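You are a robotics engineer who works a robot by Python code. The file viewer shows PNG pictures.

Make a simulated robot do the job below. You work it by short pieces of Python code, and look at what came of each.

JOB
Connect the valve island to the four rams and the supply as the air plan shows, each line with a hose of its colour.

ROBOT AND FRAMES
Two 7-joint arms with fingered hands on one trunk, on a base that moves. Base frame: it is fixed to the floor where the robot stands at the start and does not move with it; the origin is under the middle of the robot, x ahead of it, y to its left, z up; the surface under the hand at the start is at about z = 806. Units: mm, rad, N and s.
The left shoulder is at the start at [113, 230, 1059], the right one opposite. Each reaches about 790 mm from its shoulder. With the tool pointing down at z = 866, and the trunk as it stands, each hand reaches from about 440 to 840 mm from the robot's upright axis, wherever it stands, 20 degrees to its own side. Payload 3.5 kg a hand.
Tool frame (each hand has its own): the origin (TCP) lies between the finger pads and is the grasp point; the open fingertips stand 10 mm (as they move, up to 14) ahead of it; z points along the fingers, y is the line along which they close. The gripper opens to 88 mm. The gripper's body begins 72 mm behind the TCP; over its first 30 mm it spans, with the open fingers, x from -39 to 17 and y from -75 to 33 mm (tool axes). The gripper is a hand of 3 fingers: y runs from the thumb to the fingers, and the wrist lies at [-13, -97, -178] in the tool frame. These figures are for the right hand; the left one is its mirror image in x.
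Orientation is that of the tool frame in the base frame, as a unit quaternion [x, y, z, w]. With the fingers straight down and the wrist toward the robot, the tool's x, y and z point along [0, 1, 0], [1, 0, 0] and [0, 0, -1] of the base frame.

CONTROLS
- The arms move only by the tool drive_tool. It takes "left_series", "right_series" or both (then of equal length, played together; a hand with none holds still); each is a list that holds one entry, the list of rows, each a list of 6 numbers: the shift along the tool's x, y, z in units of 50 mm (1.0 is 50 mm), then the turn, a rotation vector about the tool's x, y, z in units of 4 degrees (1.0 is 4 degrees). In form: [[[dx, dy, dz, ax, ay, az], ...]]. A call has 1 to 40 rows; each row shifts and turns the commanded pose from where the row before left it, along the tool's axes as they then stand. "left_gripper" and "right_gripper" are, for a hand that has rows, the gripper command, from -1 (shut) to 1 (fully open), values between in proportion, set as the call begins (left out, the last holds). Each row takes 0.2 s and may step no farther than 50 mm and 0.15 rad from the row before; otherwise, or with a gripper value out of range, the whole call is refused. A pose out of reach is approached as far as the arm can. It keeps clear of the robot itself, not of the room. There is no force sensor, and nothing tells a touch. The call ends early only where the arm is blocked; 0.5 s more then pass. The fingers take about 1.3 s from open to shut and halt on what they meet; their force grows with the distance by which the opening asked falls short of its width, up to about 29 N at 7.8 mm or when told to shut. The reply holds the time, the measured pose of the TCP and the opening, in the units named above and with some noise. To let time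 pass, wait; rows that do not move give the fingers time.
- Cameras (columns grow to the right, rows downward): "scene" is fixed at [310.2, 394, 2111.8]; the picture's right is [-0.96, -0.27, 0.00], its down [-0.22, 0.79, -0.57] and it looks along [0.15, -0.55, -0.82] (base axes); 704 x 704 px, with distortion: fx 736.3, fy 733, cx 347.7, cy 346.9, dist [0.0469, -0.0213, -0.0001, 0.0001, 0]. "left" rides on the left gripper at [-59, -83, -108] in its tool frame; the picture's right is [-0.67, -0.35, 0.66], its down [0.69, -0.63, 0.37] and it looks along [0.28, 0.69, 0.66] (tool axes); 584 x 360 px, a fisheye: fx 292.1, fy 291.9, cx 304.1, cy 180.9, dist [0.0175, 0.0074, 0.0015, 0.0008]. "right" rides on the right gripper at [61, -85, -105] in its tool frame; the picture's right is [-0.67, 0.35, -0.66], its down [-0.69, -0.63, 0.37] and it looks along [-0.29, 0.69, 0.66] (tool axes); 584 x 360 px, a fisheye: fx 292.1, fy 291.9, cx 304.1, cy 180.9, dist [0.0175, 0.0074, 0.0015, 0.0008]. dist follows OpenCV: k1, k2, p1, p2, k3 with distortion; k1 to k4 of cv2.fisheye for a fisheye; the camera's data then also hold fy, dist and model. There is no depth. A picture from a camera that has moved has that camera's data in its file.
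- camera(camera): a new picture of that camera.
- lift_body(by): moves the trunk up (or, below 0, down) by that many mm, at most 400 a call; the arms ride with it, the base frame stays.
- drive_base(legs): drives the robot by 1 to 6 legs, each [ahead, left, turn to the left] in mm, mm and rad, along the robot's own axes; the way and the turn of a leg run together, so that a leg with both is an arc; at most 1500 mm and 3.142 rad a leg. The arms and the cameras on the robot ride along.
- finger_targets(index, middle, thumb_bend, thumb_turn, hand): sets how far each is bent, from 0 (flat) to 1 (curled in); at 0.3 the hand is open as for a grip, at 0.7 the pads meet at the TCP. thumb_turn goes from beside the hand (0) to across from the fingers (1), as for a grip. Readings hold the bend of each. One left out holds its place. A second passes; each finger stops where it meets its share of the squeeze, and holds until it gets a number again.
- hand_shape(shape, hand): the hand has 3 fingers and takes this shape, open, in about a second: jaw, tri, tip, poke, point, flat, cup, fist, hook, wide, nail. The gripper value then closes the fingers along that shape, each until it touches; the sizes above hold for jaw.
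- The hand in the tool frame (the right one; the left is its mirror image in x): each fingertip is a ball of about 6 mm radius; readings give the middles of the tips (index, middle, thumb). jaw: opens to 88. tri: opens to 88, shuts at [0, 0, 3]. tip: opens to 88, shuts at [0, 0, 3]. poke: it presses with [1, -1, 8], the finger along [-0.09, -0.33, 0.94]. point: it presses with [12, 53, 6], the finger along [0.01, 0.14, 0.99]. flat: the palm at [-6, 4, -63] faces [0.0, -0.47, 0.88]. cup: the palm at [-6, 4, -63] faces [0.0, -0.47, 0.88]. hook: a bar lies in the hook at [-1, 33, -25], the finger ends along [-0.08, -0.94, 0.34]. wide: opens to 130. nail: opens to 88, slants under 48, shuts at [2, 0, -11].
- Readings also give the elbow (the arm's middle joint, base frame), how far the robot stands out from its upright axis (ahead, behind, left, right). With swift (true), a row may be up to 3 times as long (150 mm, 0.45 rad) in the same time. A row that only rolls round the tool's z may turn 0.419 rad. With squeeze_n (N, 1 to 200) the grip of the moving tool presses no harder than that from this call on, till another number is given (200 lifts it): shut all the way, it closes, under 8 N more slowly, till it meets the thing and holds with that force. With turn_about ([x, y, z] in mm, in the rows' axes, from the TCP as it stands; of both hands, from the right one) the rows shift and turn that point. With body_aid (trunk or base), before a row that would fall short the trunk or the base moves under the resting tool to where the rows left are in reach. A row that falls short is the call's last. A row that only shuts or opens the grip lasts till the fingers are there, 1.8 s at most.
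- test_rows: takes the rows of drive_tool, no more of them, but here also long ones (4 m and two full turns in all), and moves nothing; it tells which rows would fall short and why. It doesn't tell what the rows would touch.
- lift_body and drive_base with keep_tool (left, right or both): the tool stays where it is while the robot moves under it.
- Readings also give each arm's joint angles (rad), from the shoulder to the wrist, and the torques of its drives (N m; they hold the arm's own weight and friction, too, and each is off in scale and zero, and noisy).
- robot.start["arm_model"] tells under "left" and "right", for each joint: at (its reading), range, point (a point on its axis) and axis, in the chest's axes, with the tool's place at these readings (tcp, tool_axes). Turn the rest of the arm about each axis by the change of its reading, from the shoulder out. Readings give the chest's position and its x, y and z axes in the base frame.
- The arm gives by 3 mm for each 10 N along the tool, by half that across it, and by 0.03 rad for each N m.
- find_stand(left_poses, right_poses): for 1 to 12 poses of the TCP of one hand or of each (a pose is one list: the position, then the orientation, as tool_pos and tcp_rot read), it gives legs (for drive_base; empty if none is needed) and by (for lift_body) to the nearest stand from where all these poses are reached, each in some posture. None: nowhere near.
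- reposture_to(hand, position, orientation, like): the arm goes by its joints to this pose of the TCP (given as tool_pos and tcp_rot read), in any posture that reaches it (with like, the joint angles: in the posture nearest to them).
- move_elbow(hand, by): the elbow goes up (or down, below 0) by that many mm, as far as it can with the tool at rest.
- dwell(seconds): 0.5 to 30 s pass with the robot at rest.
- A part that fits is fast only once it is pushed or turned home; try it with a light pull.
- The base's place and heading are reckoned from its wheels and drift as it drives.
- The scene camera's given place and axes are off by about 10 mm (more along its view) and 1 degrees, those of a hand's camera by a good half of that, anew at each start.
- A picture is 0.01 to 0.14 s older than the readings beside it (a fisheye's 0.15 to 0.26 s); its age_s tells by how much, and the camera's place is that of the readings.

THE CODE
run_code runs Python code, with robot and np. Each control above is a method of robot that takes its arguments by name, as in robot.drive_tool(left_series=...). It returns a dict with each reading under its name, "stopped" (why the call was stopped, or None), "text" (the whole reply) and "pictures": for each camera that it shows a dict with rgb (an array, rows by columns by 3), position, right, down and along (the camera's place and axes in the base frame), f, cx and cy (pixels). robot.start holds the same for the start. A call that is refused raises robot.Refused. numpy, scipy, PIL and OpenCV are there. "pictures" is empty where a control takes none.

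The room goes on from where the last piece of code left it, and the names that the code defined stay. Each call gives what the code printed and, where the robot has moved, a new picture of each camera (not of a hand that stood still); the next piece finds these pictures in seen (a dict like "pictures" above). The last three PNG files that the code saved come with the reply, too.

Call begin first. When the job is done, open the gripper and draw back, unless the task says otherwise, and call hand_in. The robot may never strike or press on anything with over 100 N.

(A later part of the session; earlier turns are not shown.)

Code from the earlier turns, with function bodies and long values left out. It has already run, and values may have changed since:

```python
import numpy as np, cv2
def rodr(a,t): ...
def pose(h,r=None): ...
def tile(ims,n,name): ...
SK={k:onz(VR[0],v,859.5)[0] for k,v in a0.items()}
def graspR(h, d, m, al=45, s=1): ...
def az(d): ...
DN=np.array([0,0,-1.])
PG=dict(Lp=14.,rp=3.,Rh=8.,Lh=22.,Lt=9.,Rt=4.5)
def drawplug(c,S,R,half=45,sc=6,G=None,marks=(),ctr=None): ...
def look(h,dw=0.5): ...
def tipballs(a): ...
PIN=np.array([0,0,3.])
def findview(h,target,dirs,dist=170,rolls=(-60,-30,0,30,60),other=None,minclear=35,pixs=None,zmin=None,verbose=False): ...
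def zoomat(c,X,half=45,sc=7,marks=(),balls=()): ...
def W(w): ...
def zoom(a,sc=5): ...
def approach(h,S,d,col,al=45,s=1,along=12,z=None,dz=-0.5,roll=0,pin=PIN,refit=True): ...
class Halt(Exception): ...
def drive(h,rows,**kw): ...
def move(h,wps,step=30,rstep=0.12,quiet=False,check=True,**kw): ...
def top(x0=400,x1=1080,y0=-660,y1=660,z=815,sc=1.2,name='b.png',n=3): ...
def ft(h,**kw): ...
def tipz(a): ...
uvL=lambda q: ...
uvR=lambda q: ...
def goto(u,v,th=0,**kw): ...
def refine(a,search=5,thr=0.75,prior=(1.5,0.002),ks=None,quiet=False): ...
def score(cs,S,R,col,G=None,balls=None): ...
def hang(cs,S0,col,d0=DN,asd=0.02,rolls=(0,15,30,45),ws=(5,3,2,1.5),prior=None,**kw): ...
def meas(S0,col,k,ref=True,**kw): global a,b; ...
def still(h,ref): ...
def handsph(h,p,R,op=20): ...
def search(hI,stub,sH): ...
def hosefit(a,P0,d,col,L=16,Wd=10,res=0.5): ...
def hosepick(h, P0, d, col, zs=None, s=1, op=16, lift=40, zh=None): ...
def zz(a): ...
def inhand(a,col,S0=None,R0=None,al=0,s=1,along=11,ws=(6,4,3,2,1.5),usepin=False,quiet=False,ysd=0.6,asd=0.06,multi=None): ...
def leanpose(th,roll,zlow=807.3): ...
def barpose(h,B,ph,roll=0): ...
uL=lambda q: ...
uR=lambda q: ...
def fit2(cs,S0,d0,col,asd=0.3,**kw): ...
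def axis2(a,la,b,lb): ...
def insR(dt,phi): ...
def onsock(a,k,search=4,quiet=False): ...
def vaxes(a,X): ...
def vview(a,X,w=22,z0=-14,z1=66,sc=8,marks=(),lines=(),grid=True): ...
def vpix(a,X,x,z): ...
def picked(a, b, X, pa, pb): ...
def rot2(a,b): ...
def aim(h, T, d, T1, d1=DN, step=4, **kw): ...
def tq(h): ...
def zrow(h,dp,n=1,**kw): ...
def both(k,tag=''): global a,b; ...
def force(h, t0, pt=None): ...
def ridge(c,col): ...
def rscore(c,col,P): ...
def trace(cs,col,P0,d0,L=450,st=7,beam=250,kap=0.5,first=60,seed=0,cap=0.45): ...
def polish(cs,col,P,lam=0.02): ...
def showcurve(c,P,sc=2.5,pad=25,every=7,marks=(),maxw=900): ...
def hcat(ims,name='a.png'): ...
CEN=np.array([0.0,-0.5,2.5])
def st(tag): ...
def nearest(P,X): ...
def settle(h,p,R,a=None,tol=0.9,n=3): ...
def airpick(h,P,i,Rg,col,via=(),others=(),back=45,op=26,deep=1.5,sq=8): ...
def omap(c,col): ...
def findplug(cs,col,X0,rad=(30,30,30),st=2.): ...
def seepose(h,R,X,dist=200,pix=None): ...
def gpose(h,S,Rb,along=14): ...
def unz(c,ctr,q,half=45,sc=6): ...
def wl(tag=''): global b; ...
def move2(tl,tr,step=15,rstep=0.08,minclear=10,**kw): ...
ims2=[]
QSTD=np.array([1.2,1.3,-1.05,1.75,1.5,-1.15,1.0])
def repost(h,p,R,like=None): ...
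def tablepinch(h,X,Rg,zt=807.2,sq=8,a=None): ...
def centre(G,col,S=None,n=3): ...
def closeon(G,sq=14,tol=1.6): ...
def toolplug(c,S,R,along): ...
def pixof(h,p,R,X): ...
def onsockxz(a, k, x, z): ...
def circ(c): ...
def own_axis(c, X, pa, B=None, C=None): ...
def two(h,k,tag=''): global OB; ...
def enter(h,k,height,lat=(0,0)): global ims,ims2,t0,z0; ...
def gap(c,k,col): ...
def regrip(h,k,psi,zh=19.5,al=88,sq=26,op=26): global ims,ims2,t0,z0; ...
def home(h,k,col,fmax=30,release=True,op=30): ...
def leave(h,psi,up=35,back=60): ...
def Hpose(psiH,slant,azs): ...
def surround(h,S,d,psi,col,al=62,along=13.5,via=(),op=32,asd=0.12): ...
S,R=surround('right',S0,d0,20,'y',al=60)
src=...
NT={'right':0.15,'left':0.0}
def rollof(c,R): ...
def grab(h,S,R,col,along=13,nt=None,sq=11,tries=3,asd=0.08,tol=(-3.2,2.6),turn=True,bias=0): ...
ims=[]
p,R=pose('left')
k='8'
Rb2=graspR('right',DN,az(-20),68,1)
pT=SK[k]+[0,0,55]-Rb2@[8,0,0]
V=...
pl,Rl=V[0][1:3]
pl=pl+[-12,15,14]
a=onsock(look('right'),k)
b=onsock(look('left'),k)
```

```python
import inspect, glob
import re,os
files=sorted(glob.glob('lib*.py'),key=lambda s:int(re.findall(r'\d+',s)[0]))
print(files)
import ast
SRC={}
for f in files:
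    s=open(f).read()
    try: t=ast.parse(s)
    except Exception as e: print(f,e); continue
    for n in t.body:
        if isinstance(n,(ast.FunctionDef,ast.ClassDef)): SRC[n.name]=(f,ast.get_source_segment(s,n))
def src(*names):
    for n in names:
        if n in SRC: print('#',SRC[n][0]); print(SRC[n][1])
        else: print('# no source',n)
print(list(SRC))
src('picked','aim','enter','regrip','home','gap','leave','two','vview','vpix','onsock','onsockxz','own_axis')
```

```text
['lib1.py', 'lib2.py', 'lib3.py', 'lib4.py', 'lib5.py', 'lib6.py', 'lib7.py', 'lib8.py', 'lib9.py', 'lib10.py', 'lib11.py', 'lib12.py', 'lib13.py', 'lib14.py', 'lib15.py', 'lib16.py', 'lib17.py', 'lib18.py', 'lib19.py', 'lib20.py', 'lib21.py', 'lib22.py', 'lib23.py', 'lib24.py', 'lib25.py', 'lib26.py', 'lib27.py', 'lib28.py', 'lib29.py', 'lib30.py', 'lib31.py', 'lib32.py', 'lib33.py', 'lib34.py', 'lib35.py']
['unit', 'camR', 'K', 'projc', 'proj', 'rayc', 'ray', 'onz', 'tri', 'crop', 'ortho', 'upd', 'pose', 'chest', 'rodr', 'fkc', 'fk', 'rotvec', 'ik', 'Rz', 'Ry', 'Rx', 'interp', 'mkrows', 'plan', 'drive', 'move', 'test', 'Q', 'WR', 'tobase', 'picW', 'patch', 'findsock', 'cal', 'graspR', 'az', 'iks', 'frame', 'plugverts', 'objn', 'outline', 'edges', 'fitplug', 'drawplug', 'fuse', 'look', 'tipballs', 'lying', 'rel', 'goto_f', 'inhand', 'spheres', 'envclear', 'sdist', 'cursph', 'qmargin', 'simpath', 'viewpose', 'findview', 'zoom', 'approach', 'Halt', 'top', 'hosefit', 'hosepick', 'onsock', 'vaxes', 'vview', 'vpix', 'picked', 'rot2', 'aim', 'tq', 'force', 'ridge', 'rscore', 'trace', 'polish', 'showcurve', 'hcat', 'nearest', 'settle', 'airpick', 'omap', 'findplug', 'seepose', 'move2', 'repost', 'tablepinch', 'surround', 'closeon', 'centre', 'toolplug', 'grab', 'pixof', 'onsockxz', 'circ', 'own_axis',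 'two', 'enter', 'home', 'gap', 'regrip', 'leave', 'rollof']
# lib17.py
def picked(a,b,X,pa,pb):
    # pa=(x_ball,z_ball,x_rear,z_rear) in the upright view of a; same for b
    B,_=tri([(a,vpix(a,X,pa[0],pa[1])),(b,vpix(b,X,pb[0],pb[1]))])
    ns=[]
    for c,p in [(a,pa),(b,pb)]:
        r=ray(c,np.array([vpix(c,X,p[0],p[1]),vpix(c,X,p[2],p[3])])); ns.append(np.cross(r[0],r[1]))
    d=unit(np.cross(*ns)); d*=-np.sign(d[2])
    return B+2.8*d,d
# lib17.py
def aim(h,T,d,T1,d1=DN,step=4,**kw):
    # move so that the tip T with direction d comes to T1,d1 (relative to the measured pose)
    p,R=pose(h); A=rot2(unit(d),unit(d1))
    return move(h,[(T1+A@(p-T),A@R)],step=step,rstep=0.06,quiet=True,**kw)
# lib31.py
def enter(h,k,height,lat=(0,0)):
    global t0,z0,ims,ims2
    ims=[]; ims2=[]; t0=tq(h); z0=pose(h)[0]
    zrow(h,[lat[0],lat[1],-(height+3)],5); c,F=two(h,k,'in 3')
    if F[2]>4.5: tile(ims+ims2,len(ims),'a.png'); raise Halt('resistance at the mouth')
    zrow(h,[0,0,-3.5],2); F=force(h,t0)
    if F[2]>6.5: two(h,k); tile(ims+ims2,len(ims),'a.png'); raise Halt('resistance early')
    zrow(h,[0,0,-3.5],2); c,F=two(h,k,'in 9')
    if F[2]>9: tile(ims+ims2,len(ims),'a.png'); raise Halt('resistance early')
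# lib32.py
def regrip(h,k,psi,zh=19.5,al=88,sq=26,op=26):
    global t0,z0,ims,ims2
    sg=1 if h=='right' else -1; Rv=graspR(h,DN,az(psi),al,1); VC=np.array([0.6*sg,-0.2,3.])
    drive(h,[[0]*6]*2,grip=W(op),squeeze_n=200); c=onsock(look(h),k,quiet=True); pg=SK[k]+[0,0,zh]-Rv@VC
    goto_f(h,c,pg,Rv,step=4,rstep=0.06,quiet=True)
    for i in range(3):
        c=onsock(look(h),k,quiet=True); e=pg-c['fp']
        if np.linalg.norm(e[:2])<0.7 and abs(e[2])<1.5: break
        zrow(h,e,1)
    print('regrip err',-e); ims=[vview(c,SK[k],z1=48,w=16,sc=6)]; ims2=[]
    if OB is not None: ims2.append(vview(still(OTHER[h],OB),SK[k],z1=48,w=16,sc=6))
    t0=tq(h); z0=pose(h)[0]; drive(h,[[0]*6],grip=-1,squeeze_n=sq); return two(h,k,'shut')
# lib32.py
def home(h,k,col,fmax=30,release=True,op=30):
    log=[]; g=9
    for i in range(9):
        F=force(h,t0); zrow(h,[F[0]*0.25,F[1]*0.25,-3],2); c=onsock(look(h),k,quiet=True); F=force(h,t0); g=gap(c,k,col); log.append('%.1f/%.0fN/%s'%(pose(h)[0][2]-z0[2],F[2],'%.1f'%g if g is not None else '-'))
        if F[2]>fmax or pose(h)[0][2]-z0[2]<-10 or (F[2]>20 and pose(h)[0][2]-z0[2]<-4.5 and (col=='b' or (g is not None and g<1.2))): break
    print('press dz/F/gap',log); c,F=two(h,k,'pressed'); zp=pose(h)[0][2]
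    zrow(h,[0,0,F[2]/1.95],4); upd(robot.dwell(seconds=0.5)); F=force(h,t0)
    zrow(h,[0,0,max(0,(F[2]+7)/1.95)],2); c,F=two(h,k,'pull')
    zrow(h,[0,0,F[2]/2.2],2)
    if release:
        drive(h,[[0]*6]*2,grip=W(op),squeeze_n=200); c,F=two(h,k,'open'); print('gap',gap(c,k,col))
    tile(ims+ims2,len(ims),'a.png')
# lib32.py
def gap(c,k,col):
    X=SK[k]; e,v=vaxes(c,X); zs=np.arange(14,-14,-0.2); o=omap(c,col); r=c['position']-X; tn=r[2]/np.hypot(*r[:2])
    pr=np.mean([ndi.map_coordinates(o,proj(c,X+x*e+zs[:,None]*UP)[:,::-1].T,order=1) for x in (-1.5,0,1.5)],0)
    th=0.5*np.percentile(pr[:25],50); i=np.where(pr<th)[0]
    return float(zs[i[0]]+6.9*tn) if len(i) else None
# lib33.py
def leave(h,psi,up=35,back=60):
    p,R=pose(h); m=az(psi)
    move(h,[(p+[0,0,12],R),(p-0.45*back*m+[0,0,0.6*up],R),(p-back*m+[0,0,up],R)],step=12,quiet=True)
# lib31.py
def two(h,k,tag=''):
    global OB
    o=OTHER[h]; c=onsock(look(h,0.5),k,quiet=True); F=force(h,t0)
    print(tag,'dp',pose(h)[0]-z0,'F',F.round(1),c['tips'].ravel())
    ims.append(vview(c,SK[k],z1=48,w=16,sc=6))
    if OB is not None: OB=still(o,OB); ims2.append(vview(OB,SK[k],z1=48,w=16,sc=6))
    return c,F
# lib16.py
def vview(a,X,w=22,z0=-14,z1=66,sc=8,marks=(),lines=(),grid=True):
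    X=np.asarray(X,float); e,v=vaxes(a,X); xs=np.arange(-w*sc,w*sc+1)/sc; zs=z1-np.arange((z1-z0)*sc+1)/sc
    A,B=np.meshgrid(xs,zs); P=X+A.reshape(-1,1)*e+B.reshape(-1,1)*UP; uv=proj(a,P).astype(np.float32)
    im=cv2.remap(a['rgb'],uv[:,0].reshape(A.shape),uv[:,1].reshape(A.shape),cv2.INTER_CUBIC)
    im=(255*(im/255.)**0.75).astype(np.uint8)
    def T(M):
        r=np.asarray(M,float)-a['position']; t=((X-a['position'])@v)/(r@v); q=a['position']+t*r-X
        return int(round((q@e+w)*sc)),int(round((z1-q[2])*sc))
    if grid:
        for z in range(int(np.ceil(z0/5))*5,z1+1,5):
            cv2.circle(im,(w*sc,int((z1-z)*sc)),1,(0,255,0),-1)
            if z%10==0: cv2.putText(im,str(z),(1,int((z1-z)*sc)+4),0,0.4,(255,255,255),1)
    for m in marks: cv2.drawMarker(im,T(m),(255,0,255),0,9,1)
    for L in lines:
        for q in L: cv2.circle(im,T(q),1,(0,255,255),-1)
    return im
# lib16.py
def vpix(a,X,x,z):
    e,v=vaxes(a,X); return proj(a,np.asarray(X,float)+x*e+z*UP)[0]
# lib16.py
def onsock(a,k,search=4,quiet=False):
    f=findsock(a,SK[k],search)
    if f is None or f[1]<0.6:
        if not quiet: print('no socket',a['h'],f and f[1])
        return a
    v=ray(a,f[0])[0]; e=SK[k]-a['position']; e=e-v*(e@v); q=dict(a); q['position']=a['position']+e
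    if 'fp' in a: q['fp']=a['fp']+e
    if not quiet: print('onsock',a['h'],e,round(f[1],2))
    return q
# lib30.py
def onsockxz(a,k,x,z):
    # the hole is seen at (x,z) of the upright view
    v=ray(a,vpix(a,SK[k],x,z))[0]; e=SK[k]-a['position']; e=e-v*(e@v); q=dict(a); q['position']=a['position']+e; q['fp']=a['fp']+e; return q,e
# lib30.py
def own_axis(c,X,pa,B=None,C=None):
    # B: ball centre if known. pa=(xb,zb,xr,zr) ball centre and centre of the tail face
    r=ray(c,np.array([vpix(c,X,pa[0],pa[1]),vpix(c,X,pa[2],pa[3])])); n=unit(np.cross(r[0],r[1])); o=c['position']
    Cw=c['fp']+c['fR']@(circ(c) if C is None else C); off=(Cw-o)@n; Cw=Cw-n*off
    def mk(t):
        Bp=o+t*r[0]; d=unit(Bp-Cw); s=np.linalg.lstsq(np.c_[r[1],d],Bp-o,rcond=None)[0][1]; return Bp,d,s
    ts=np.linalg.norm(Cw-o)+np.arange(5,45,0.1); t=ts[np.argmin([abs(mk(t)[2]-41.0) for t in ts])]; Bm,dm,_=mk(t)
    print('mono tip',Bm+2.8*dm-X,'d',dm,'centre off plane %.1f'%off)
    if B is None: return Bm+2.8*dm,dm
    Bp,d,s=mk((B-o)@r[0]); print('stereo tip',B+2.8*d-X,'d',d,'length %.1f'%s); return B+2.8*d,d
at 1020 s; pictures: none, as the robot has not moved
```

```python
src('move','move2','rel','goto_f','settle','look','graspR','surround','grab','closeon','centre','toolplug','rollof','fitplug','plugverts','drawplug')
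```

```text
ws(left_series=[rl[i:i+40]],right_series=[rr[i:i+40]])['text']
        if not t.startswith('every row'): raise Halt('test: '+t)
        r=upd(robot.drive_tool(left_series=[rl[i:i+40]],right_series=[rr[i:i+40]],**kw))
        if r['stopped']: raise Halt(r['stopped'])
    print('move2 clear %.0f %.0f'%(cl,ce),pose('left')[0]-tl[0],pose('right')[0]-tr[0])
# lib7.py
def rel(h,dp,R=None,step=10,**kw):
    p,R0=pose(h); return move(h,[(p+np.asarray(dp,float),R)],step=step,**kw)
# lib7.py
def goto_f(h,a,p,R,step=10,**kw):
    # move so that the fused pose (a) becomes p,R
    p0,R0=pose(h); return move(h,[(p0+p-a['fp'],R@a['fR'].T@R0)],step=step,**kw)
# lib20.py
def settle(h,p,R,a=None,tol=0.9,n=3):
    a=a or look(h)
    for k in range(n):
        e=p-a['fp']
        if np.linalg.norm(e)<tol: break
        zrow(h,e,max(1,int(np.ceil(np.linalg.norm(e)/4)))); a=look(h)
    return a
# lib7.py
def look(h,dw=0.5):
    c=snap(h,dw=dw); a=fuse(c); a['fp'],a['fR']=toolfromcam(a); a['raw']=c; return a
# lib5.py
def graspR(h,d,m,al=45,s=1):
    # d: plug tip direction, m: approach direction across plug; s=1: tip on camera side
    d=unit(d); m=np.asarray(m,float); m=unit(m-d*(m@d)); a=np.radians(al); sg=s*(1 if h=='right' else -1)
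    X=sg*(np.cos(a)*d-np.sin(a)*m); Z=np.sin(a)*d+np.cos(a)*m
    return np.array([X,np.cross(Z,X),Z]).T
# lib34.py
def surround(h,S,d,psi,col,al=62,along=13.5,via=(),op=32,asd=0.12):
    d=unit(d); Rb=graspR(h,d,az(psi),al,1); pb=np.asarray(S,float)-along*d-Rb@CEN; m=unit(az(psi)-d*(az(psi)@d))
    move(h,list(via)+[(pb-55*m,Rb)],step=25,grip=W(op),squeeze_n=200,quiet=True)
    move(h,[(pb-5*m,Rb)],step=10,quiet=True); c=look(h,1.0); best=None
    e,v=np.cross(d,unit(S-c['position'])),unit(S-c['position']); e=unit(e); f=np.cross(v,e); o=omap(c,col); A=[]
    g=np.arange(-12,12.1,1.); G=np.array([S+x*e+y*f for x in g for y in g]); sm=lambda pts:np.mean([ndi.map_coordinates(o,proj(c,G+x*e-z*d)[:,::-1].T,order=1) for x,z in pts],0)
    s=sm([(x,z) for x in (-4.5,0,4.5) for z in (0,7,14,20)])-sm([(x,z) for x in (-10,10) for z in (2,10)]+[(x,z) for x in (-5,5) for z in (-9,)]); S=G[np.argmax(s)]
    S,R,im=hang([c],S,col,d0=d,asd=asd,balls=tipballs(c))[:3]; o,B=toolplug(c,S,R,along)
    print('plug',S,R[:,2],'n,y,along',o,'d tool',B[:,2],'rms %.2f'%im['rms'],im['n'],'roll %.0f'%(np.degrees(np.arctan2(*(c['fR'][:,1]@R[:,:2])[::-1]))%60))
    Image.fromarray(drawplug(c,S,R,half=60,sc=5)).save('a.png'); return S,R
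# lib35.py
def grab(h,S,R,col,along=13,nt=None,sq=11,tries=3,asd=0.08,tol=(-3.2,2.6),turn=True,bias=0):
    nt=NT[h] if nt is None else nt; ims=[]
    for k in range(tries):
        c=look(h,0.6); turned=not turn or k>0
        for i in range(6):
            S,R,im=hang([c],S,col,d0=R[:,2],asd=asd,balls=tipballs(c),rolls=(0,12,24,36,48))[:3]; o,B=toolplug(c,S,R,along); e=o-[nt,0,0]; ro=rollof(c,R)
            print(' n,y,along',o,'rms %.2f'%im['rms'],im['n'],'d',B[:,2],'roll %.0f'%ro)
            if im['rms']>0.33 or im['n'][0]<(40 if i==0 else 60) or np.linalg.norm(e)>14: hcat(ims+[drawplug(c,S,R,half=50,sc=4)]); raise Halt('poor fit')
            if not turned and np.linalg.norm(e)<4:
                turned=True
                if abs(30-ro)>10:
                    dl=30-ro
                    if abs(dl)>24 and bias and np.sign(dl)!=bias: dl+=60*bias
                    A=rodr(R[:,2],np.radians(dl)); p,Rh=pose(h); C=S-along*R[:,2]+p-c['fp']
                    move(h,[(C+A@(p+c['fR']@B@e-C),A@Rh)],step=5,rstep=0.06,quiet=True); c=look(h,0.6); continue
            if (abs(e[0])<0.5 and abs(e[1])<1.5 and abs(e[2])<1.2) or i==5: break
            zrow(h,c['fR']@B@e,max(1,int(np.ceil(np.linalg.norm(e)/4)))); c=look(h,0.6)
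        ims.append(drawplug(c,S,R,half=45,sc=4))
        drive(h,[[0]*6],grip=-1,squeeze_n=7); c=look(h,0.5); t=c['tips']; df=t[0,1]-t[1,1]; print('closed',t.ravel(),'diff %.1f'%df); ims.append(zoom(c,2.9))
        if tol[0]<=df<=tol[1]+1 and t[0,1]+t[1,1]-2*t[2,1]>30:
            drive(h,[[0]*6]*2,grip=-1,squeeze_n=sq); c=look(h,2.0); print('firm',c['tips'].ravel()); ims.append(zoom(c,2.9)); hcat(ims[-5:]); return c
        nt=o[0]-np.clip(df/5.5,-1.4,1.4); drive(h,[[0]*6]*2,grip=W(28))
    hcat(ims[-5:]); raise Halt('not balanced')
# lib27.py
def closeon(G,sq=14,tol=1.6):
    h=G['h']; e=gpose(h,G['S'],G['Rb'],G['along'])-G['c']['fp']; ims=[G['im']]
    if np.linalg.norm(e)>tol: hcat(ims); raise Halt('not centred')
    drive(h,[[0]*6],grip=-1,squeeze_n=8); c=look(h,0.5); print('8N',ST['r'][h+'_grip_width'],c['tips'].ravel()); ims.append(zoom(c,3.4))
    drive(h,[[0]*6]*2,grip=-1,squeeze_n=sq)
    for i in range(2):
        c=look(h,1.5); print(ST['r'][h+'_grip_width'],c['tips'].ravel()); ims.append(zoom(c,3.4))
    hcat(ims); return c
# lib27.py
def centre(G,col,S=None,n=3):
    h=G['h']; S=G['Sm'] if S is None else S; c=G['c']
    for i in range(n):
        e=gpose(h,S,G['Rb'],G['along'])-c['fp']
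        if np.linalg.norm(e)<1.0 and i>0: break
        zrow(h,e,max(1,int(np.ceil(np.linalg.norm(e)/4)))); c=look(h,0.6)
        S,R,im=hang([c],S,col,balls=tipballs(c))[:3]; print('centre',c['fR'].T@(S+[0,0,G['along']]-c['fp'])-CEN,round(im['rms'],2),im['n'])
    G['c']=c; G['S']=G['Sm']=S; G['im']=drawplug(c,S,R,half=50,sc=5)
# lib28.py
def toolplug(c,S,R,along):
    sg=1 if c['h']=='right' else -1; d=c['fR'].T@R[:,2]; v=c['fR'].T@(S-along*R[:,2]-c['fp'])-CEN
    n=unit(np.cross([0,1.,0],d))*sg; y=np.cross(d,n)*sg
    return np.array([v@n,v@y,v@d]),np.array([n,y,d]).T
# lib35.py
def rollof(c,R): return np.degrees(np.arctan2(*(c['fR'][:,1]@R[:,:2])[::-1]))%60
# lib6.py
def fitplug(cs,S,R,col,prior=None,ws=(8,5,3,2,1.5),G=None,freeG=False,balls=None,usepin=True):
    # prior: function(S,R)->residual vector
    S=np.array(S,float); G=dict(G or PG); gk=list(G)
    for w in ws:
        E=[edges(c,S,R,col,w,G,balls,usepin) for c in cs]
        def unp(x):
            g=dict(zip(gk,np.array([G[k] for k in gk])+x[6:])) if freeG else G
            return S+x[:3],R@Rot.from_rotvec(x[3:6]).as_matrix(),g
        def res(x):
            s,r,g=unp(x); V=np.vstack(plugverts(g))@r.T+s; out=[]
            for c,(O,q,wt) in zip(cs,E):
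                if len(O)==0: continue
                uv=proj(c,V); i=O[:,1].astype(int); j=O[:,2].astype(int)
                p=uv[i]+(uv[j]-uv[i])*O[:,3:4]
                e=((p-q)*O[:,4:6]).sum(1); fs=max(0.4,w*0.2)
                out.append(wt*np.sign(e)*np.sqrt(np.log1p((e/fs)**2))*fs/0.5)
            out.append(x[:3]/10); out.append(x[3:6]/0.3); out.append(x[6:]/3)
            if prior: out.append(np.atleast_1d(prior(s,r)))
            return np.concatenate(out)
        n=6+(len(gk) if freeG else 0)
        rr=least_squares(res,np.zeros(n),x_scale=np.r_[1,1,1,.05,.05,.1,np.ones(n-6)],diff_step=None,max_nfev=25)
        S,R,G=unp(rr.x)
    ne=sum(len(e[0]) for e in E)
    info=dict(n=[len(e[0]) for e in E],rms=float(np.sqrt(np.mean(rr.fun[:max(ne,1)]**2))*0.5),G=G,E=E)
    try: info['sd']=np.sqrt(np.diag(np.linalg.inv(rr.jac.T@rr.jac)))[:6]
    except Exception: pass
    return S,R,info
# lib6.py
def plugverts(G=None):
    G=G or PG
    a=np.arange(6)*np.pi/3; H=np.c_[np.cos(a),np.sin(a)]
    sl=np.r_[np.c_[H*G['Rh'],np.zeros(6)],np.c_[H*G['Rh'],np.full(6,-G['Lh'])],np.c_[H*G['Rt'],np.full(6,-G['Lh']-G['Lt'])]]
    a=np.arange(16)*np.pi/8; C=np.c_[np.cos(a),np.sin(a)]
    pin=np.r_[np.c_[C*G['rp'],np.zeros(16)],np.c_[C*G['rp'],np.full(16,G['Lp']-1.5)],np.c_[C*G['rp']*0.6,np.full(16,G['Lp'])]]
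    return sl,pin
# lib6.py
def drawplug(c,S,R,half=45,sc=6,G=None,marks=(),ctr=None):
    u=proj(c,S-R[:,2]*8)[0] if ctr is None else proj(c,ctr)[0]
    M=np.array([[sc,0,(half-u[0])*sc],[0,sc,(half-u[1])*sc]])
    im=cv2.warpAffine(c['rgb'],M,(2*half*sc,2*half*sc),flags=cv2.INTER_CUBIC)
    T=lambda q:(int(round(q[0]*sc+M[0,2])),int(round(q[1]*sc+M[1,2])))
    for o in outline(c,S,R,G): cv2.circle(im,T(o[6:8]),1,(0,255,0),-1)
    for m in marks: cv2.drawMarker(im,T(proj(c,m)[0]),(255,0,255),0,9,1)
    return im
at 1020 s; pictures: none, as the robot has not moved
```

```python
src('tablepinch','airpick','hosepick','hosefit','findview','viewpose','seepose','repost','trace','polish','showcurve','findplug','omap','top','force','tq','drive','upd','pose','envclear','spheres','simpath')
names=[n for n,v in globals().items() if callable(v) and getattr(v,'__module__',None) in ('__main__',None) and n not in SRC]
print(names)
```

```text
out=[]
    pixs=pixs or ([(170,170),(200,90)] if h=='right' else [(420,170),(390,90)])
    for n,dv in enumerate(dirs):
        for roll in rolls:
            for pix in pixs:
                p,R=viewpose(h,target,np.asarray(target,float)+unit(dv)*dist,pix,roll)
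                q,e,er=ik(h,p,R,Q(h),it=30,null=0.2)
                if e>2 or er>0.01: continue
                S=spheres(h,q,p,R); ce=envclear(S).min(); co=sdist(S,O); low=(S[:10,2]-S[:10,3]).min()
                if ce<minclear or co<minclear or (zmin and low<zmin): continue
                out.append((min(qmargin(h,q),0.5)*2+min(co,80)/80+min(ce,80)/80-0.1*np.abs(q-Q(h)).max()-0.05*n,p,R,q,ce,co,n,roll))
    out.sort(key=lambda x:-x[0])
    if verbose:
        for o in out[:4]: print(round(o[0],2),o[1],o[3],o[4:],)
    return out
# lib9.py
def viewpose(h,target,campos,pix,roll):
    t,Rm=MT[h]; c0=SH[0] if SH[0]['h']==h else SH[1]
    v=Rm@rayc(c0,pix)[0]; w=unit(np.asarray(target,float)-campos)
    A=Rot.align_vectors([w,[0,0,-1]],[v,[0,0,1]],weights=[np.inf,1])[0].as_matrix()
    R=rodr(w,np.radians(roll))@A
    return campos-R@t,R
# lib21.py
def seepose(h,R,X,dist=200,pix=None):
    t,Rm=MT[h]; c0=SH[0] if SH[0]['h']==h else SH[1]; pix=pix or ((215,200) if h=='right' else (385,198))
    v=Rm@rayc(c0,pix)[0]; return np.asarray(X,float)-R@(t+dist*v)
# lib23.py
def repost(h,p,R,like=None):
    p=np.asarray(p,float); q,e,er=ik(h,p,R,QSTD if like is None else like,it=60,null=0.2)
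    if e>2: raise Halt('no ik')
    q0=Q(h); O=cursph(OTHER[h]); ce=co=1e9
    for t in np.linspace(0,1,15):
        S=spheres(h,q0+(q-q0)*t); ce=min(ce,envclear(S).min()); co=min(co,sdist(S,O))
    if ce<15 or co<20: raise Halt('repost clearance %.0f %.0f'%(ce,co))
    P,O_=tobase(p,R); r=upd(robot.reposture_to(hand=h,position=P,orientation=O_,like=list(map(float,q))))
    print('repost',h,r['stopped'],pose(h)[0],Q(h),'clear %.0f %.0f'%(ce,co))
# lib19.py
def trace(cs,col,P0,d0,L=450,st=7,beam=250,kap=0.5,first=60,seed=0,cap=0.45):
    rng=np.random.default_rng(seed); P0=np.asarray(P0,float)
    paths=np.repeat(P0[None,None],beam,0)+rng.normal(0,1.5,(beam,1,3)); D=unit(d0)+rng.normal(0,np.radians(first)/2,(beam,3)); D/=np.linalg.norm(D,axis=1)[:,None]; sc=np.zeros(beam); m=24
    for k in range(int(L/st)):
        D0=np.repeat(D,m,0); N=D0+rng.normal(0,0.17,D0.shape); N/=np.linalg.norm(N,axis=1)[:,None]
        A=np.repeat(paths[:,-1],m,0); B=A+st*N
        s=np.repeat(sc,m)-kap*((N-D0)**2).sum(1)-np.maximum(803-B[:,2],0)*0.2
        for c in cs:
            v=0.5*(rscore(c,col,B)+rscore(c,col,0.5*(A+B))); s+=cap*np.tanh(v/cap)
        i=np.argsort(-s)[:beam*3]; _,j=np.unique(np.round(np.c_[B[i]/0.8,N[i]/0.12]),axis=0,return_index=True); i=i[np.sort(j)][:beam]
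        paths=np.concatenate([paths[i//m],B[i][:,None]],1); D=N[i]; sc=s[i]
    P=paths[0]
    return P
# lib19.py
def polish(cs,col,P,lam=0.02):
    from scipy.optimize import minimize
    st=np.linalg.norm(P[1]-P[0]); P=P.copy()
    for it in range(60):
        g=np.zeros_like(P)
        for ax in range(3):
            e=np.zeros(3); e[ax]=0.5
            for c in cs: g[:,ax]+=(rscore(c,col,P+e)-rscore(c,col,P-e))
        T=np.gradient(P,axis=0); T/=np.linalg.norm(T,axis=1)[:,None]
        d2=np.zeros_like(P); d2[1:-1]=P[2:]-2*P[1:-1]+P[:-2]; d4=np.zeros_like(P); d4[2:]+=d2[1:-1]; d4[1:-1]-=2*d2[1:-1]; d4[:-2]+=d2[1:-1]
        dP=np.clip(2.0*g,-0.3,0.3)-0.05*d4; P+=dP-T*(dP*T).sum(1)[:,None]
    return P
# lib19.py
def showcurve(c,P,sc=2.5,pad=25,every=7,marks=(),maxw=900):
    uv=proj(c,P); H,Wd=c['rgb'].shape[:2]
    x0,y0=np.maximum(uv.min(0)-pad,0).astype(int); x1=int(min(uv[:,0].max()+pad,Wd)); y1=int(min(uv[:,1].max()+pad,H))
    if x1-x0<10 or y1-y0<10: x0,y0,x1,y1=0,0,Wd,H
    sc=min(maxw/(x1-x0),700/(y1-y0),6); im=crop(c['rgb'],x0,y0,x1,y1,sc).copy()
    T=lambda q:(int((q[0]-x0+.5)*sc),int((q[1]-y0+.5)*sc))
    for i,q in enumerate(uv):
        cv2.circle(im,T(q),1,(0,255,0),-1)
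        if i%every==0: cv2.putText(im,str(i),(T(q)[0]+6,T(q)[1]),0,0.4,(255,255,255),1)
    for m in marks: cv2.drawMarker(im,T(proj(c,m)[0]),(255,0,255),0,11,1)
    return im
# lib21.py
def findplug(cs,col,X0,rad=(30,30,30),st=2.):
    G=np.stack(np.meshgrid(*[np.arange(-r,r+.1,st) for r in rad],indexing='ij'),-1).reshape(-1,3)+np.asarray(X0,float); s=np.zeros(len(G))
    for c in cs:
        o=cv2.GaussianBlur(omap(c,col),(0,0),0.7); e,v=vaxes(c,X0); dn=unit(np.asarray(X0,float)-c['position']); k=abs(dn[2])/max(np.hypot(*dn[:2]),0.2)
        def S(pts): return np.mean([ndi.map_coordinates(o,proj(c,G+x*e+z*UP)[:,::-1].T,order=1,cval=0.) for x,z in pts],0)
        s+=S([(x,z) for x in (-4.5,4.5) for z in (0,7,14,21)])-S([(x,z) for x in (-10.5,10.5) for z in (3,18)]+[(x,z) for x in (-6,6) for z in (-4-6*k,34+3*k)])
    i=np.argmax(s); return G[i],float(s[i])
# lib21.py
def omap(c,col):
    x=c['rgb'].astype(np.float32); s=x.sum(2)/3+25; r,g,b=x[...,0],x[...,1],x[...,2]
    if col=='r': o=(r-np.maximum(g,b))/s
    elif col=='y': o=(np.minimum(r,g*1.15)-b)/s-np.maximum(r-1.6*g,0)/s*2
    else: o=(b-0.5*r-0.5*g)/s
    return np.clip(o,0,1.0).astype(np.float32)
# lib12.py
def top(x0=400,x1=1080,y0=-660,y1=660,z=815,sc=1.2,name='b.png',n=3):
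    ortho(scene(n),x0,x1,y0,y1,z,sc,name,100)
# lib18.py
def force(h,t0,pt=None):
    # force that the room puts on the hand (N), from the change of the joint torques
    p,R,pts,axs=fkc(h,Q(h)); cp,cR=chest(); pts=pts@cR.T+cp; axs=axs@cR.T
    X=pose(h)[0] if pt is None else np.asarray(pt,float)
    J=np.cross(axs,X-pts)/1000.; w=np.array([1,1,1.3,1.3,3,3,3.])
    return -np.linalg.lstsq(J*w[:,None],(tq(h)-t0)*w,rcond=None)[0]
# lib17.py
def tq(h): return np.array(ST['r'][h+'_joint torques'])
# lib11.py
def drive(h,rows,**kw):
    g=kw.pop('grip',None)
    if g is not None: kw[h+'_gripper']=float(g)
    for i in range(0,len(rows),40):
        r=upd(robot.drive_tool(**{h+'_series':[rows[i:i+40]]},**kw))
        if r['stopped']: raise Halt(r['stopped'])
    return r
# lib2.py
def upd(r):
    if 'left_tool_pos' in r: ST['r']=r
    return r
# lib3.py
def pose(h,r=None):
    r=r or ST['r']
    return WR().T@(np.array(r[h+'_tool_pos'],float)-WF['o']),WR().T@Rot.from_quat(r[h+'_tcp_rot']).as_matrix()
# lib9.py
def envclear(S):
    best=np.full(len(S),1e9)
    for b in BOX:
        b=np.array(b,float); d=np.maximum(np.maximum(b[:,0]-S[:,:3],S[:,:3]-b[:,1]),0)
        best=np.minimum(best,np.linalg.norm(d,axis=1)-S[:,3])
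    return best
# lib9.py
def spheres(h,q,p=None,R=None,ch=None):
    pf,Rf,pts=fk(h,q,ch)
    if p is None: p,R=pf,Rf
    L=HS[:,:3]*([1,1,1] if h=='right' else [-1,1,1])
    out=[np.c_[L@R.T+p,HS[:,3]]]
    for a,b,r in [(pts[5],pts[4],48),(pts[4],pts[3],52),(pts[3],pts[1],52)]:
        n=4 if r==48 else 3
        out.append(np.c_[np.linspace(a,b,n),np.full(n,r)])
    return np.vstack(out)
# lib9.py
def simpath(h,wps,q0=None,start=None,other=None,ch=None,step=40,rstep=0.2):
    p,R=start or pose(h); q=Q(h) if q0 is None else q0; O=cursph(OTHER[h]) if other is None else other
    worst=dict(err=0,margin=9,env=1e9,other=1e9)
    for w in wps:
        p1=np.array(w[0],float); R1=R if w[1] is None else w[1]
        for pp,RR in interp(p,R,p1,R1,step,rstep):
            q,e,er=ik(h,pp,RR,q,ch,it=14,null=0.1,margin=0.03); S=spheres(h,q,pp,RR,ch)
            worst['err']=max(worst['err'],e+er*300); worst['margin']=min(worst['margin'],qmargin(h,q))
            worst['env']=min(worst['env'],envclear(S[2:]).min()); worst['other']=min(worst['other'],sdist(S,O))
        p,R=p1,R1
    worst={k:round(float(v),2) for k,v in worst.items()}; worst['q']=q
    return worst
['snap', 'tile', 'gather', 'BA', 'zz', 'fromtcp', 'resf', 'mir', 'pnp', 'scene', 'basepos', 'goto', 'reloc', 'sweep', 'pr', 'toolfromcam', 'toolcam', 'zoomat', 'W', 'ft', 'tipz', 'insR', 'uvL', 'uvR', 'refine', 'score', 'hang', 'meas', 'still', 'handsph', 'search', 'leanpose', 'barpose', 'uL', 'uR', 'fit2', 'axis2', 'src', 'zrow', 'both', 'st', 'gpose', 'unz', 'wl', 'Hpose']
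at 1020 s; pictures: none, as the robot has not moved
```

```python
src('move','tablepinch','airpick','hosepick','hosefit')
print(CEN,PIN,NT,PG,QSTD)
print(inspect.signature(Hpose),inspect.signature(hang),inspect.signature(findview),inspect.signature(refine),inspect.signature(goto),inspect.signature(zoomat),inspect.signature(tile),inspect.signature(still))
```

```text
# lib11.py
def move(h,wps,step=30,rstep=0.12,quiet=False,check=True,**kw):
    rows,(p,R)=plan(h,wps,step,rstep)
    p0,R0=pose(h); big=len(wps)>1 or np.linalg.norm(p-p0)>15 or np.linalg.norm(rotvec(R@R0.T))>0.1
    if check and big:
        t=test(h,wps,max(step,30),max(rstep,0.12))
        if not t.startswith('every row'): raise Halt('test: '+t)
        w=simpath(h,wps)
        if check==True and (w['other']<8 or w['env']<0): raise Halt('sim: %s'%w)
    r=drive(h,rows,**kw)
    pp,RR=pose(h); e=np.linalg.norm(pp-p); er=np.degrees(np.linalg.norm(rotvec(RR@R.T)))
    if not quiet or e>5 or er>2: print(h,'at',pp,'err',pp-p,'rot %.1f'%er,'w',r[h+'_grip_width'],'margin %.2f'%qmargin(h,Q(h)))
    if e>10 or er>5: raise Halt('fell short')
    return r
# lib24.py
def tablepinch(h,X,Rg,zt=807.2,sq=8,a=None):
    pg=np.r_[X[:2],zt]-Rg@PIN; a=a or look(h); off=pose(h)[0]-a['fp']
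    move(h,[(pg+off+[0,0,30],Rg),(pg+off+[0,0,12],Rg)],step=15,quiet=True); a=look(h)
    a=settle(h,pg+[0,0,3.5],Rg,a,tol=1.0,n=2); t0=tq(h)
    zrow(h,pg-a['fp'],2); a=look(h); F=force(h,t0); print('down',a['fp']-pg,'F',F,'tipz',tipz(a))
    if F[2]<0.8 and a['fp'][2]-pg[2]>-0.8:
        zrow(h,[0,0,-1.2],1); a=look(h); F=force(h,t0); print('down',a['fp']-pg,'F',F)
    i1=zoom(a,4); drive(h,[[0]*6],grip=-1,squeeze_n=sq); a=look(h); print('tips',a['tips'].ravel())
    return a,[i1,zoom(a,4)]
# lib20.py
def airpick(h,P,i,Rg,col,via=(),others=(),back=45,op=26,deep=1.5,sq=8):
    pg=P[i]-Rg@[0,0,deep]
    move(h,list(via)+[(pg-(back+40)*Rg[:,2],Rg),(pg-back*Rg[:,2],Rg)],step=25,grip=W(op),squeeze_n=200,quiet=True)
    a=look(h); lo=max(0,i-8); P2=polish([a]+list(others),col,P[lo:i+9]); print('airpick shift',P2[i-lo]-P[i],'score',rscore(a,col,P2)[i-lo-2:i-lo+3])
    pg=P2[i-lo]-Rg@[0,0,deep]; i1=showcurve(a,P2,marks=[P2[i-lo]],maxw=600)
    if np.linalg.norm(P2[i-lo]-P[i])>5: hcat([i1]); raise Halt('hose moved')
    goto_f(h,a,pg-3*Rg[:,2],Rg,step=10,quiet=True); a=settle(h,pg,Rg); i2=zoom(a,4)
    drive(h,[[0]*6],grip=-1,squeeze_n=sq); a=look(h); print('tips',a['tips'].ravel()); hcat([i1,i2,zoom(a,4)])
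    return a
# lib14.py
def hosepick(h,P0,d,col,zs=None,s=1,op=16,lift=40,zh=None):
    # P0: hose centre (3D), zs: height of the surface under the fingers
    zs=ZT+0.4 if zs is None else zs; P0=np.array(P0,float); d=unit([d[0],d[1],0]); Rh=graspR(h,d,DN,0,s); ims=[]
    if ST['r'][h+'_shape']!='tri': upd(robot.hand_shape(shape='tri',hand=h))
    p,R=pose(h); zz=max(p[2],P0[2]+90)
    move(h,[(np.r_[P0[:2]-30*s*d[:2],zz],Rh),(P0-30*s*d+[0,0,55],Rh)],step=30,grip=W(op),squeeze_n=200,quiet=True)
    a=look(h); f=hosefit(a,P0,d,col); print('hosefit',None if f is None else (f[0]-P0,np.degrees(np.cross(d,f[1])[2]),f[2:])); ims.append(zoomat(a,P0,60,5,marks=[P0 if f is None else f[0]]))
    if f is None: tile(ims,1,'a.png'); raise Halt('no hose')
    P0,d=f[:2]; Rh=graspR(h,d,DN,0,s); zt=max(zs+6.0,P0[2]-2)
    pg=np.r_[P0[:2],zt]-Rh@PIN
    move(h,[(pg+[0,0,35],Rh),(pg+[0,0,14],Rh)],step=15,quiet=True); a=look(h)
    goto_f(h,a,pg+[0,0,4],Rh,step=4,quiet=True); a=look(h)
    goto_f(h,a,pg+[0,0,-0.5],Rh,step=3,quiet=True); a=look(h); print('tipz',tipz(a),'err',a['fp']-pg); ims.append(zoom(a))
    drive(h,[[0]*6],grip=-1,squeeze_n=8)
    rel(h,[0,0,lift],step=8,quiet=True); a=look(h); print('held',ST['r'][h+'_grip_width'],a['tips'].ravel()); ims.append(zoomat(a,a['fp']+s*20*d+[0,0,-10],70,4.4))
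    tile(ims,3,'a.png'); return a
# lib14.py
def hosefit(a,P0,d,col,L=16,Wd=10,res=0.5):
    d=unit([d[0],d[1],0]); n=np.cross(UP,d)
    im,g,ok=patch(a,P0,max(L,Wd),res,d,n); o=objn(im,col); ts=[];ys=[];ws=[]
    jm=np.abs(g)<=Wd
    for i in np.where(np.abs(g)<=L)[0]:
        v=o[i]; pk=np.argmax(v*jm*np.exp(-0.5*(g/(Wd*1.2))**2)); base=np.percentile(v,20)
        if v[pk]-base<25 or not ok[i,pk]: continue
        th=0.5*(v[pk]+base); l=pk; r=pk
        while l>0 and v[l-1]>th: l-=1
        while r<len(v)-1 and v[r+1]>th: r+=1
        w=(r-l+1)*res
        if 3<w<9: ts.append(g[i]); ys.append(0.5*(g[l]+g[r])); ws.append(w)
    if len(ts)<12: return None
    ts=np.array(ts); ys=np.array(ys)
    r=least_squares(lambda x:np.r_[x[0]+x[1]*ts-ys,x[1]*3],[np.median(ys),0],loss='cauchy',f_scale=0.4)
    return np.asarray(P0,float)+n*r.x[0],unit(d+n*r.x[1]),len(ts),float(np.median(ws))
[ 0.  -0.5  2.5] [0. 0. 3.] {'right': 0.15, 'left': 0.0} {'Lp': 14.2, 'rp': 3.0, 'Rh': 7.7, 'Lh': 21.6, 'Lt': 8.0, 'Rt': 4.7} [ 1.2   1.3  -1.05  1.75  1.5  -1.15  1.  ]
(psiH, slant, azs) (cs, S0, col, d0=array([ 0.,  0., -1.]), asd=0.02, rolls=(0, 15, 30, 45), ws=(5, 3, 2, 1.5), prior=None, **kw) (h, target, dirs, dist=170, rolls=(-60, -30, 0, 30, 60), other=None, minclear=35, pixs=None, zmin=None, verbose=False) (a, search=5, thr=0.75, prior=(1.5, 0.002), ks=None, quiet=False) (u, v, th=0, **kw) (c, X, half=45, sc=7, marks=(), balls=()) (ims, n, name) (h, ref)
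at 1020 s; pictures: none, as the robot has not moved
```

```python
h='right'; k='8'
T,d=picked(a,b,SK[k],(5.4,34.3,0.6,73.5),(-2.6,33.8,-0.7,72)); print(T-SK[k],d)
OB=b; off=a['fp']-pose(h)[0]; print(off)
aim('right',T-off,d,SK[k]+[0,0,6]-off)
a=onsock(look('right',0.8),k); OB=b=onsock(still('left',OB),k); print(a['tips'].ravel(), pose(h)[0])
hcat([vview(a,SK[k],z1=56),vview(b,SK[k],z1=56)])
```

```text
[ 7.72 -3.19 26.69] [ 0.14 -0.06 -0.99]
[ 1.07 -1.07  0.66]
onsock right [ 0.7  -0.28  0.41] 0.83
onsock left [-0.06 -0.07 -0.  ] 0.84
[ 8.5  9.   2.9 -7.6  4.6  0.7  0.4 -9.8  2.1] [657.02 -32.44 899.5 ]
at 1028 s; pictures: scene, right, a.png
```

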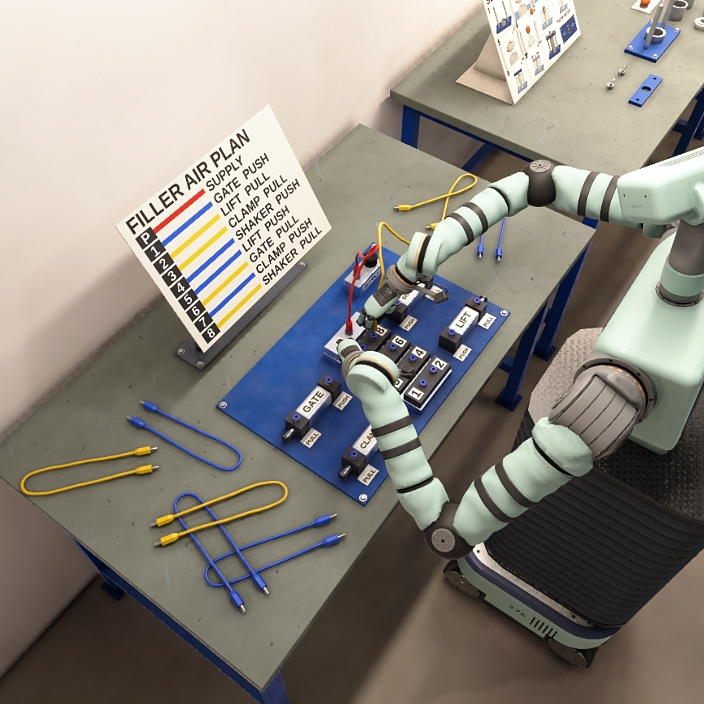

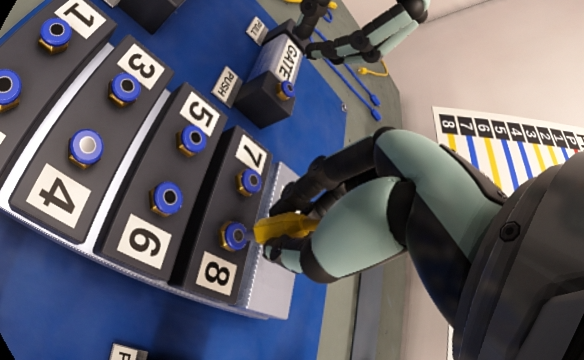

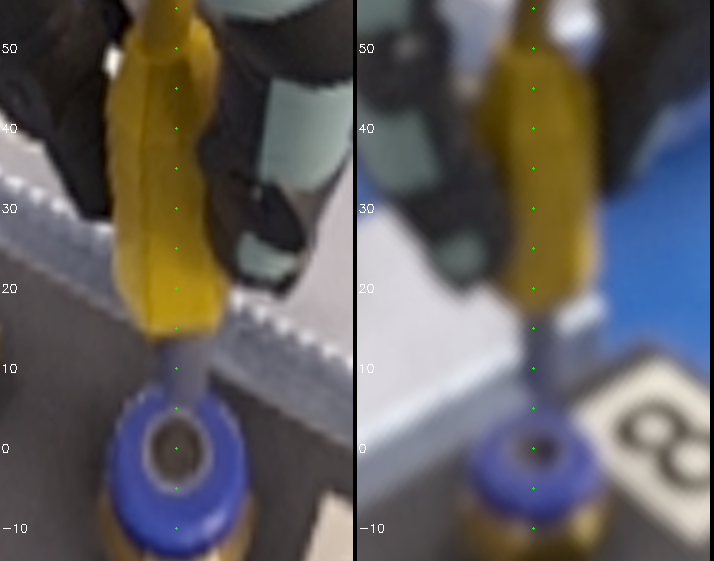

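```python
T,d=picked(a,b,SK[k],(0.9,9,-1.3,50),(1.2,9,0.5,50)); print(T-SK[k],d)
off=a['fp']-pose(h)[0]
aim('right',T-off,d,SK[k]+[0,0,6]-off)
a=onsock(look('right',0.8),k); OB=b=onsock(still('left',OB),k); print(a['tips'].ravel(), pose(h)[0])
hcat([vview(a,SK[k],z1=56),vview(b,SK[k],z1=56)])
```

```text
[-0.03 -1.13  6.37] [ 0.03 -0.05 -1.  ]
onsock right [0.82 0.6  0.84] 0.87
onsock left [ 0.02  0.05 -0.02] 0.85
[ 8.5  9.   2.9 -7.9  5.   0.1  0.1 -9.7  2.4] [659.32 -33.19 896.4 ]
at 1032 s; pictures: scene, a.png
```

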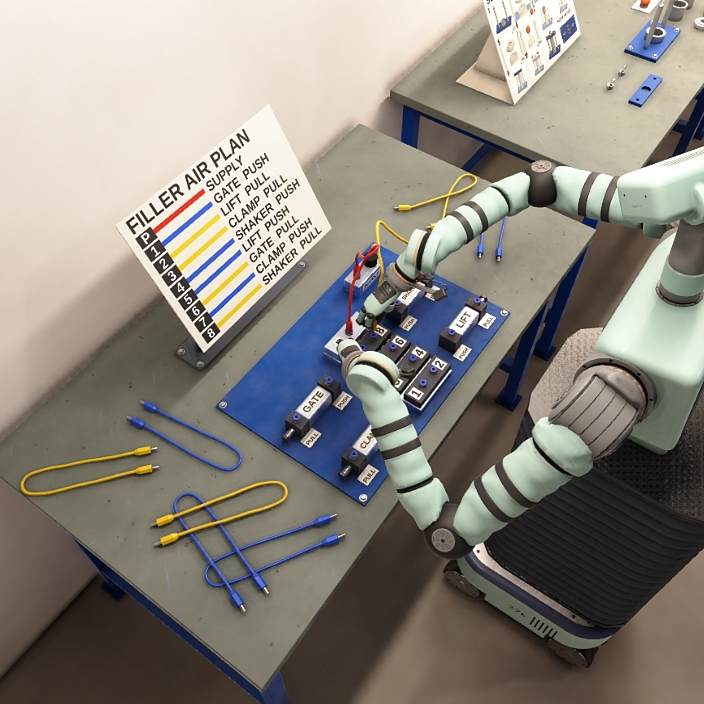

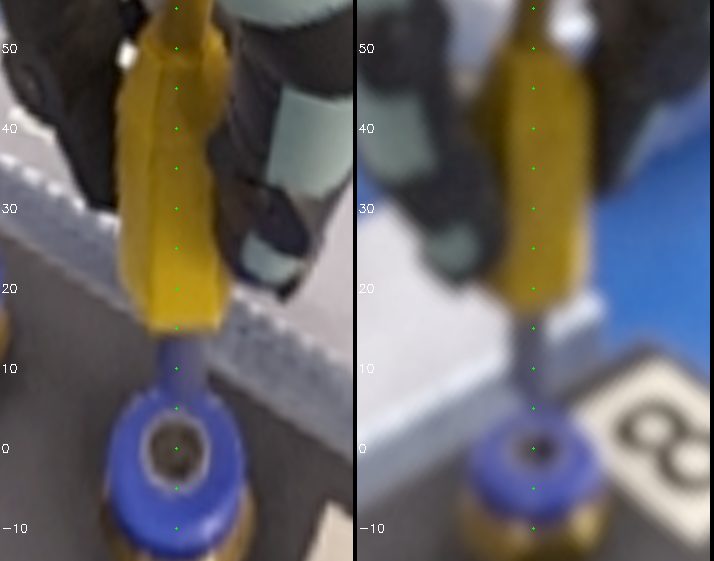

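```python
T,d=picked(a,b,SK[k],(0.8,9,0.5,50),(-0.2,9,0.0,50)); e=SK[k]-T; print(-e,d)
enter('right','8',-e[2],e[:2]); tile(ims+ims2,len(ims),'a.png')
```

```text
[ 0.86 -0.44  5.62] [ 0.01 -0.   -1.  ]
in 3 dp [-0.89  2.98 -7.  ] F [ 0.3 -0.2 -0.5] [  8.5   9.    2.9  -7.4   3.9   1.1   0.9 -10.1   2.8]
in 9 dp [ -1.03   1.64 -14.  ] F [ 0.4 -0.9  3.1] [  8.5   9.    2.9  -7.4   3.9   1.1   0.9 -10.1   2.8]
at 1038 s; pictures: scene, right, a.png
```

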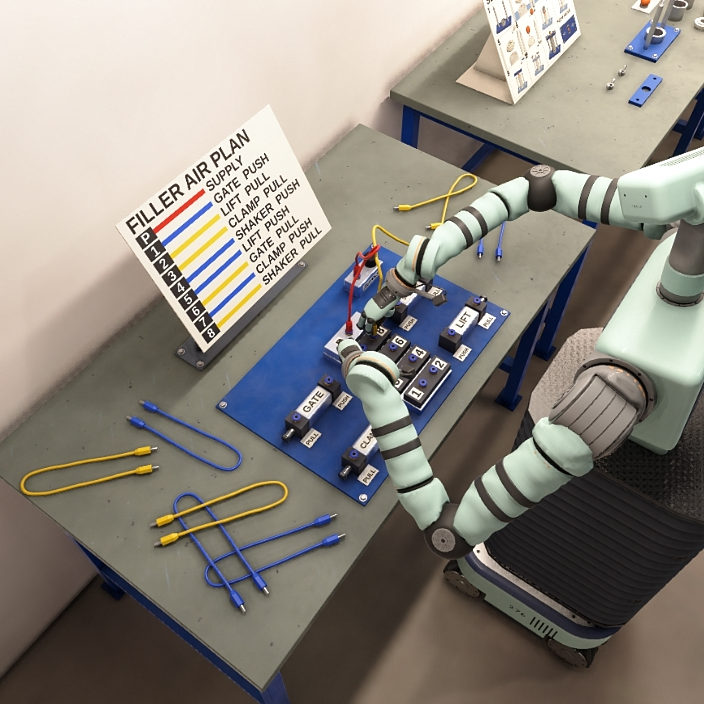

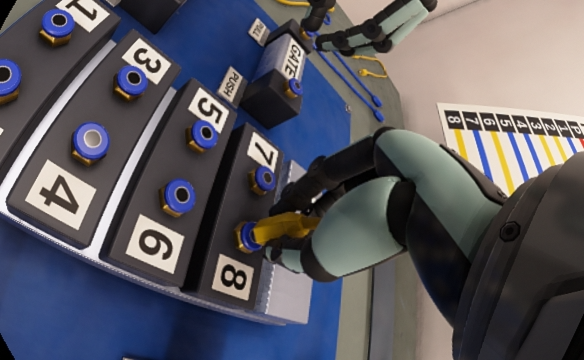

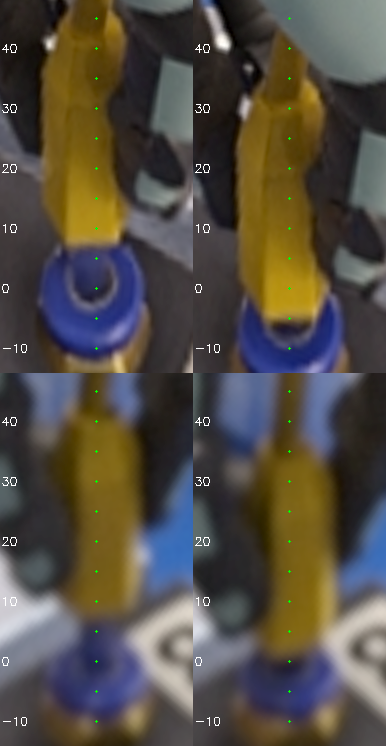

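```python
zrow(h,[0,0,-2.5],2); c,F=two(h,k,'in 11')
i0=ims[-1]; j0=ims2[-1]
c,F=regrip('right','8',-20,zh=31,sq=16)
tile([i0]+ims+[j0]+ims2,len(ims)+1,'a.png')
```

```text
in 11 dp [ -1.3    2.08 -16.1 ] F [ 0.9 -0.4  5.2] [  7.8   9.2   3.5  -7.4   3.9   1.1   0.9 -10.1   2.8]
regrip err [-0.08 -0.14  0.44]
shut dp [-0.55 -0.52  1.  ] F [-4.4 -3.5  4.1] [ 8.6  6.8  3.2 -9.1 -1.  -0.1 -0.6 -5.   2.3]
at 1045 s; pictures: scene, right, a.png
```

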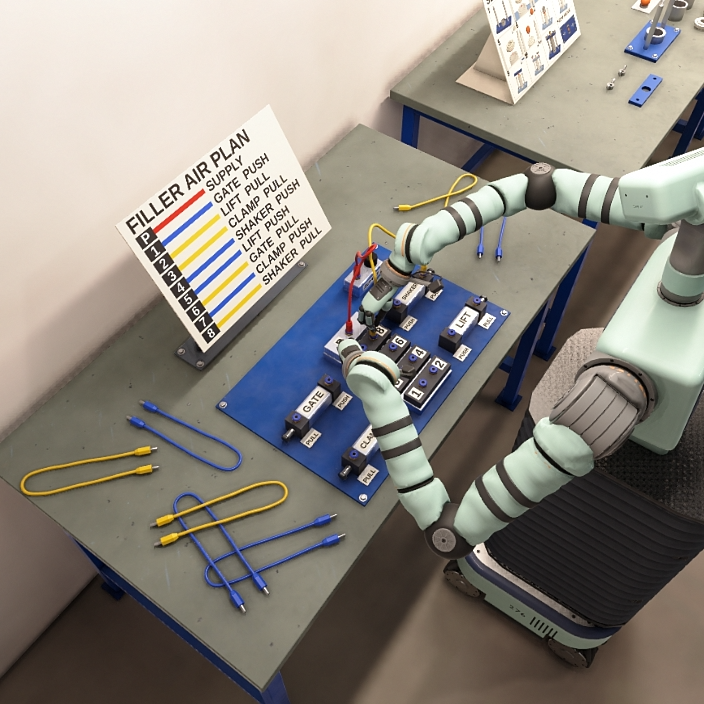

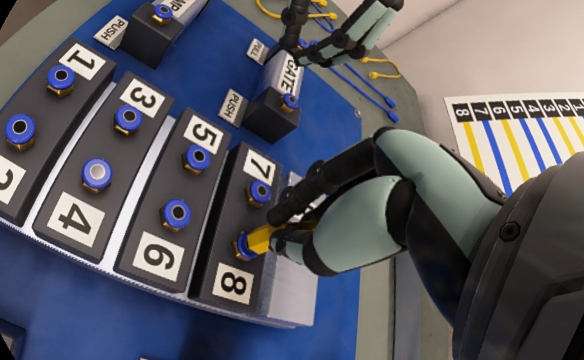

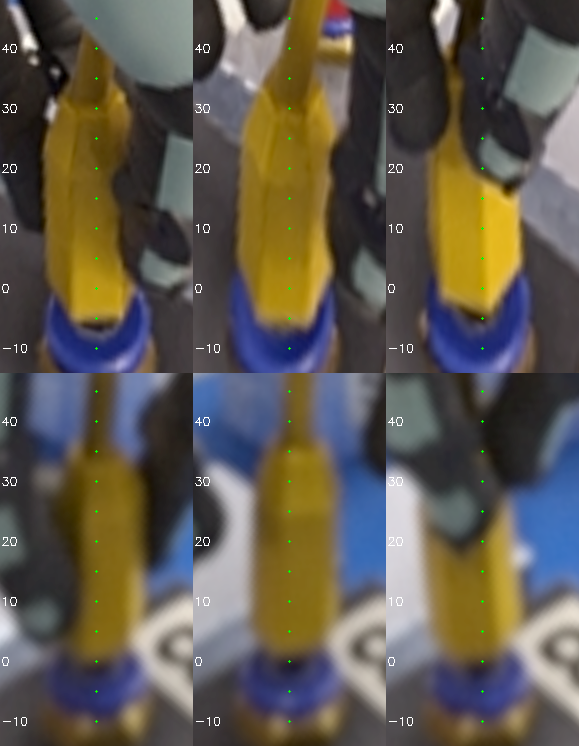

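```python
home('right','8','y')
```

```text
press dz/F/gap ['1.3/11N/4.7', '0.7/15N/4.0', '-1.9/19N/2.8', '-5.7/15N/-', '-6.2/21N/-', '-7.4/25N/-', '-7.0/33N/-']
pressed dp [-5.57 -2.81 -7.  ] F [-0.9 -3.  32.2] [ 8.6  6.8  3.2 -9.2 -2.  -1.  -0.1 -4.5  1.2]
pull dp [-5.71 -4.46 -2.9 ] F [-2.9 -2.5 -3.9] [ 7.6  6.1  4.8 -8.5 -1.3  0.3 -0.5 -3.1  0.7]
open dp [-5.06 -3.9  -3.3 ] F [-0.4 -0.3  0.3] [  7.2  20.3   3.8  -6.6  21.3   3.1  -0.1 -21.5   2.3]
gap -3.0101444556979757
at 1059 s; pictures: scene, right, a.png
```

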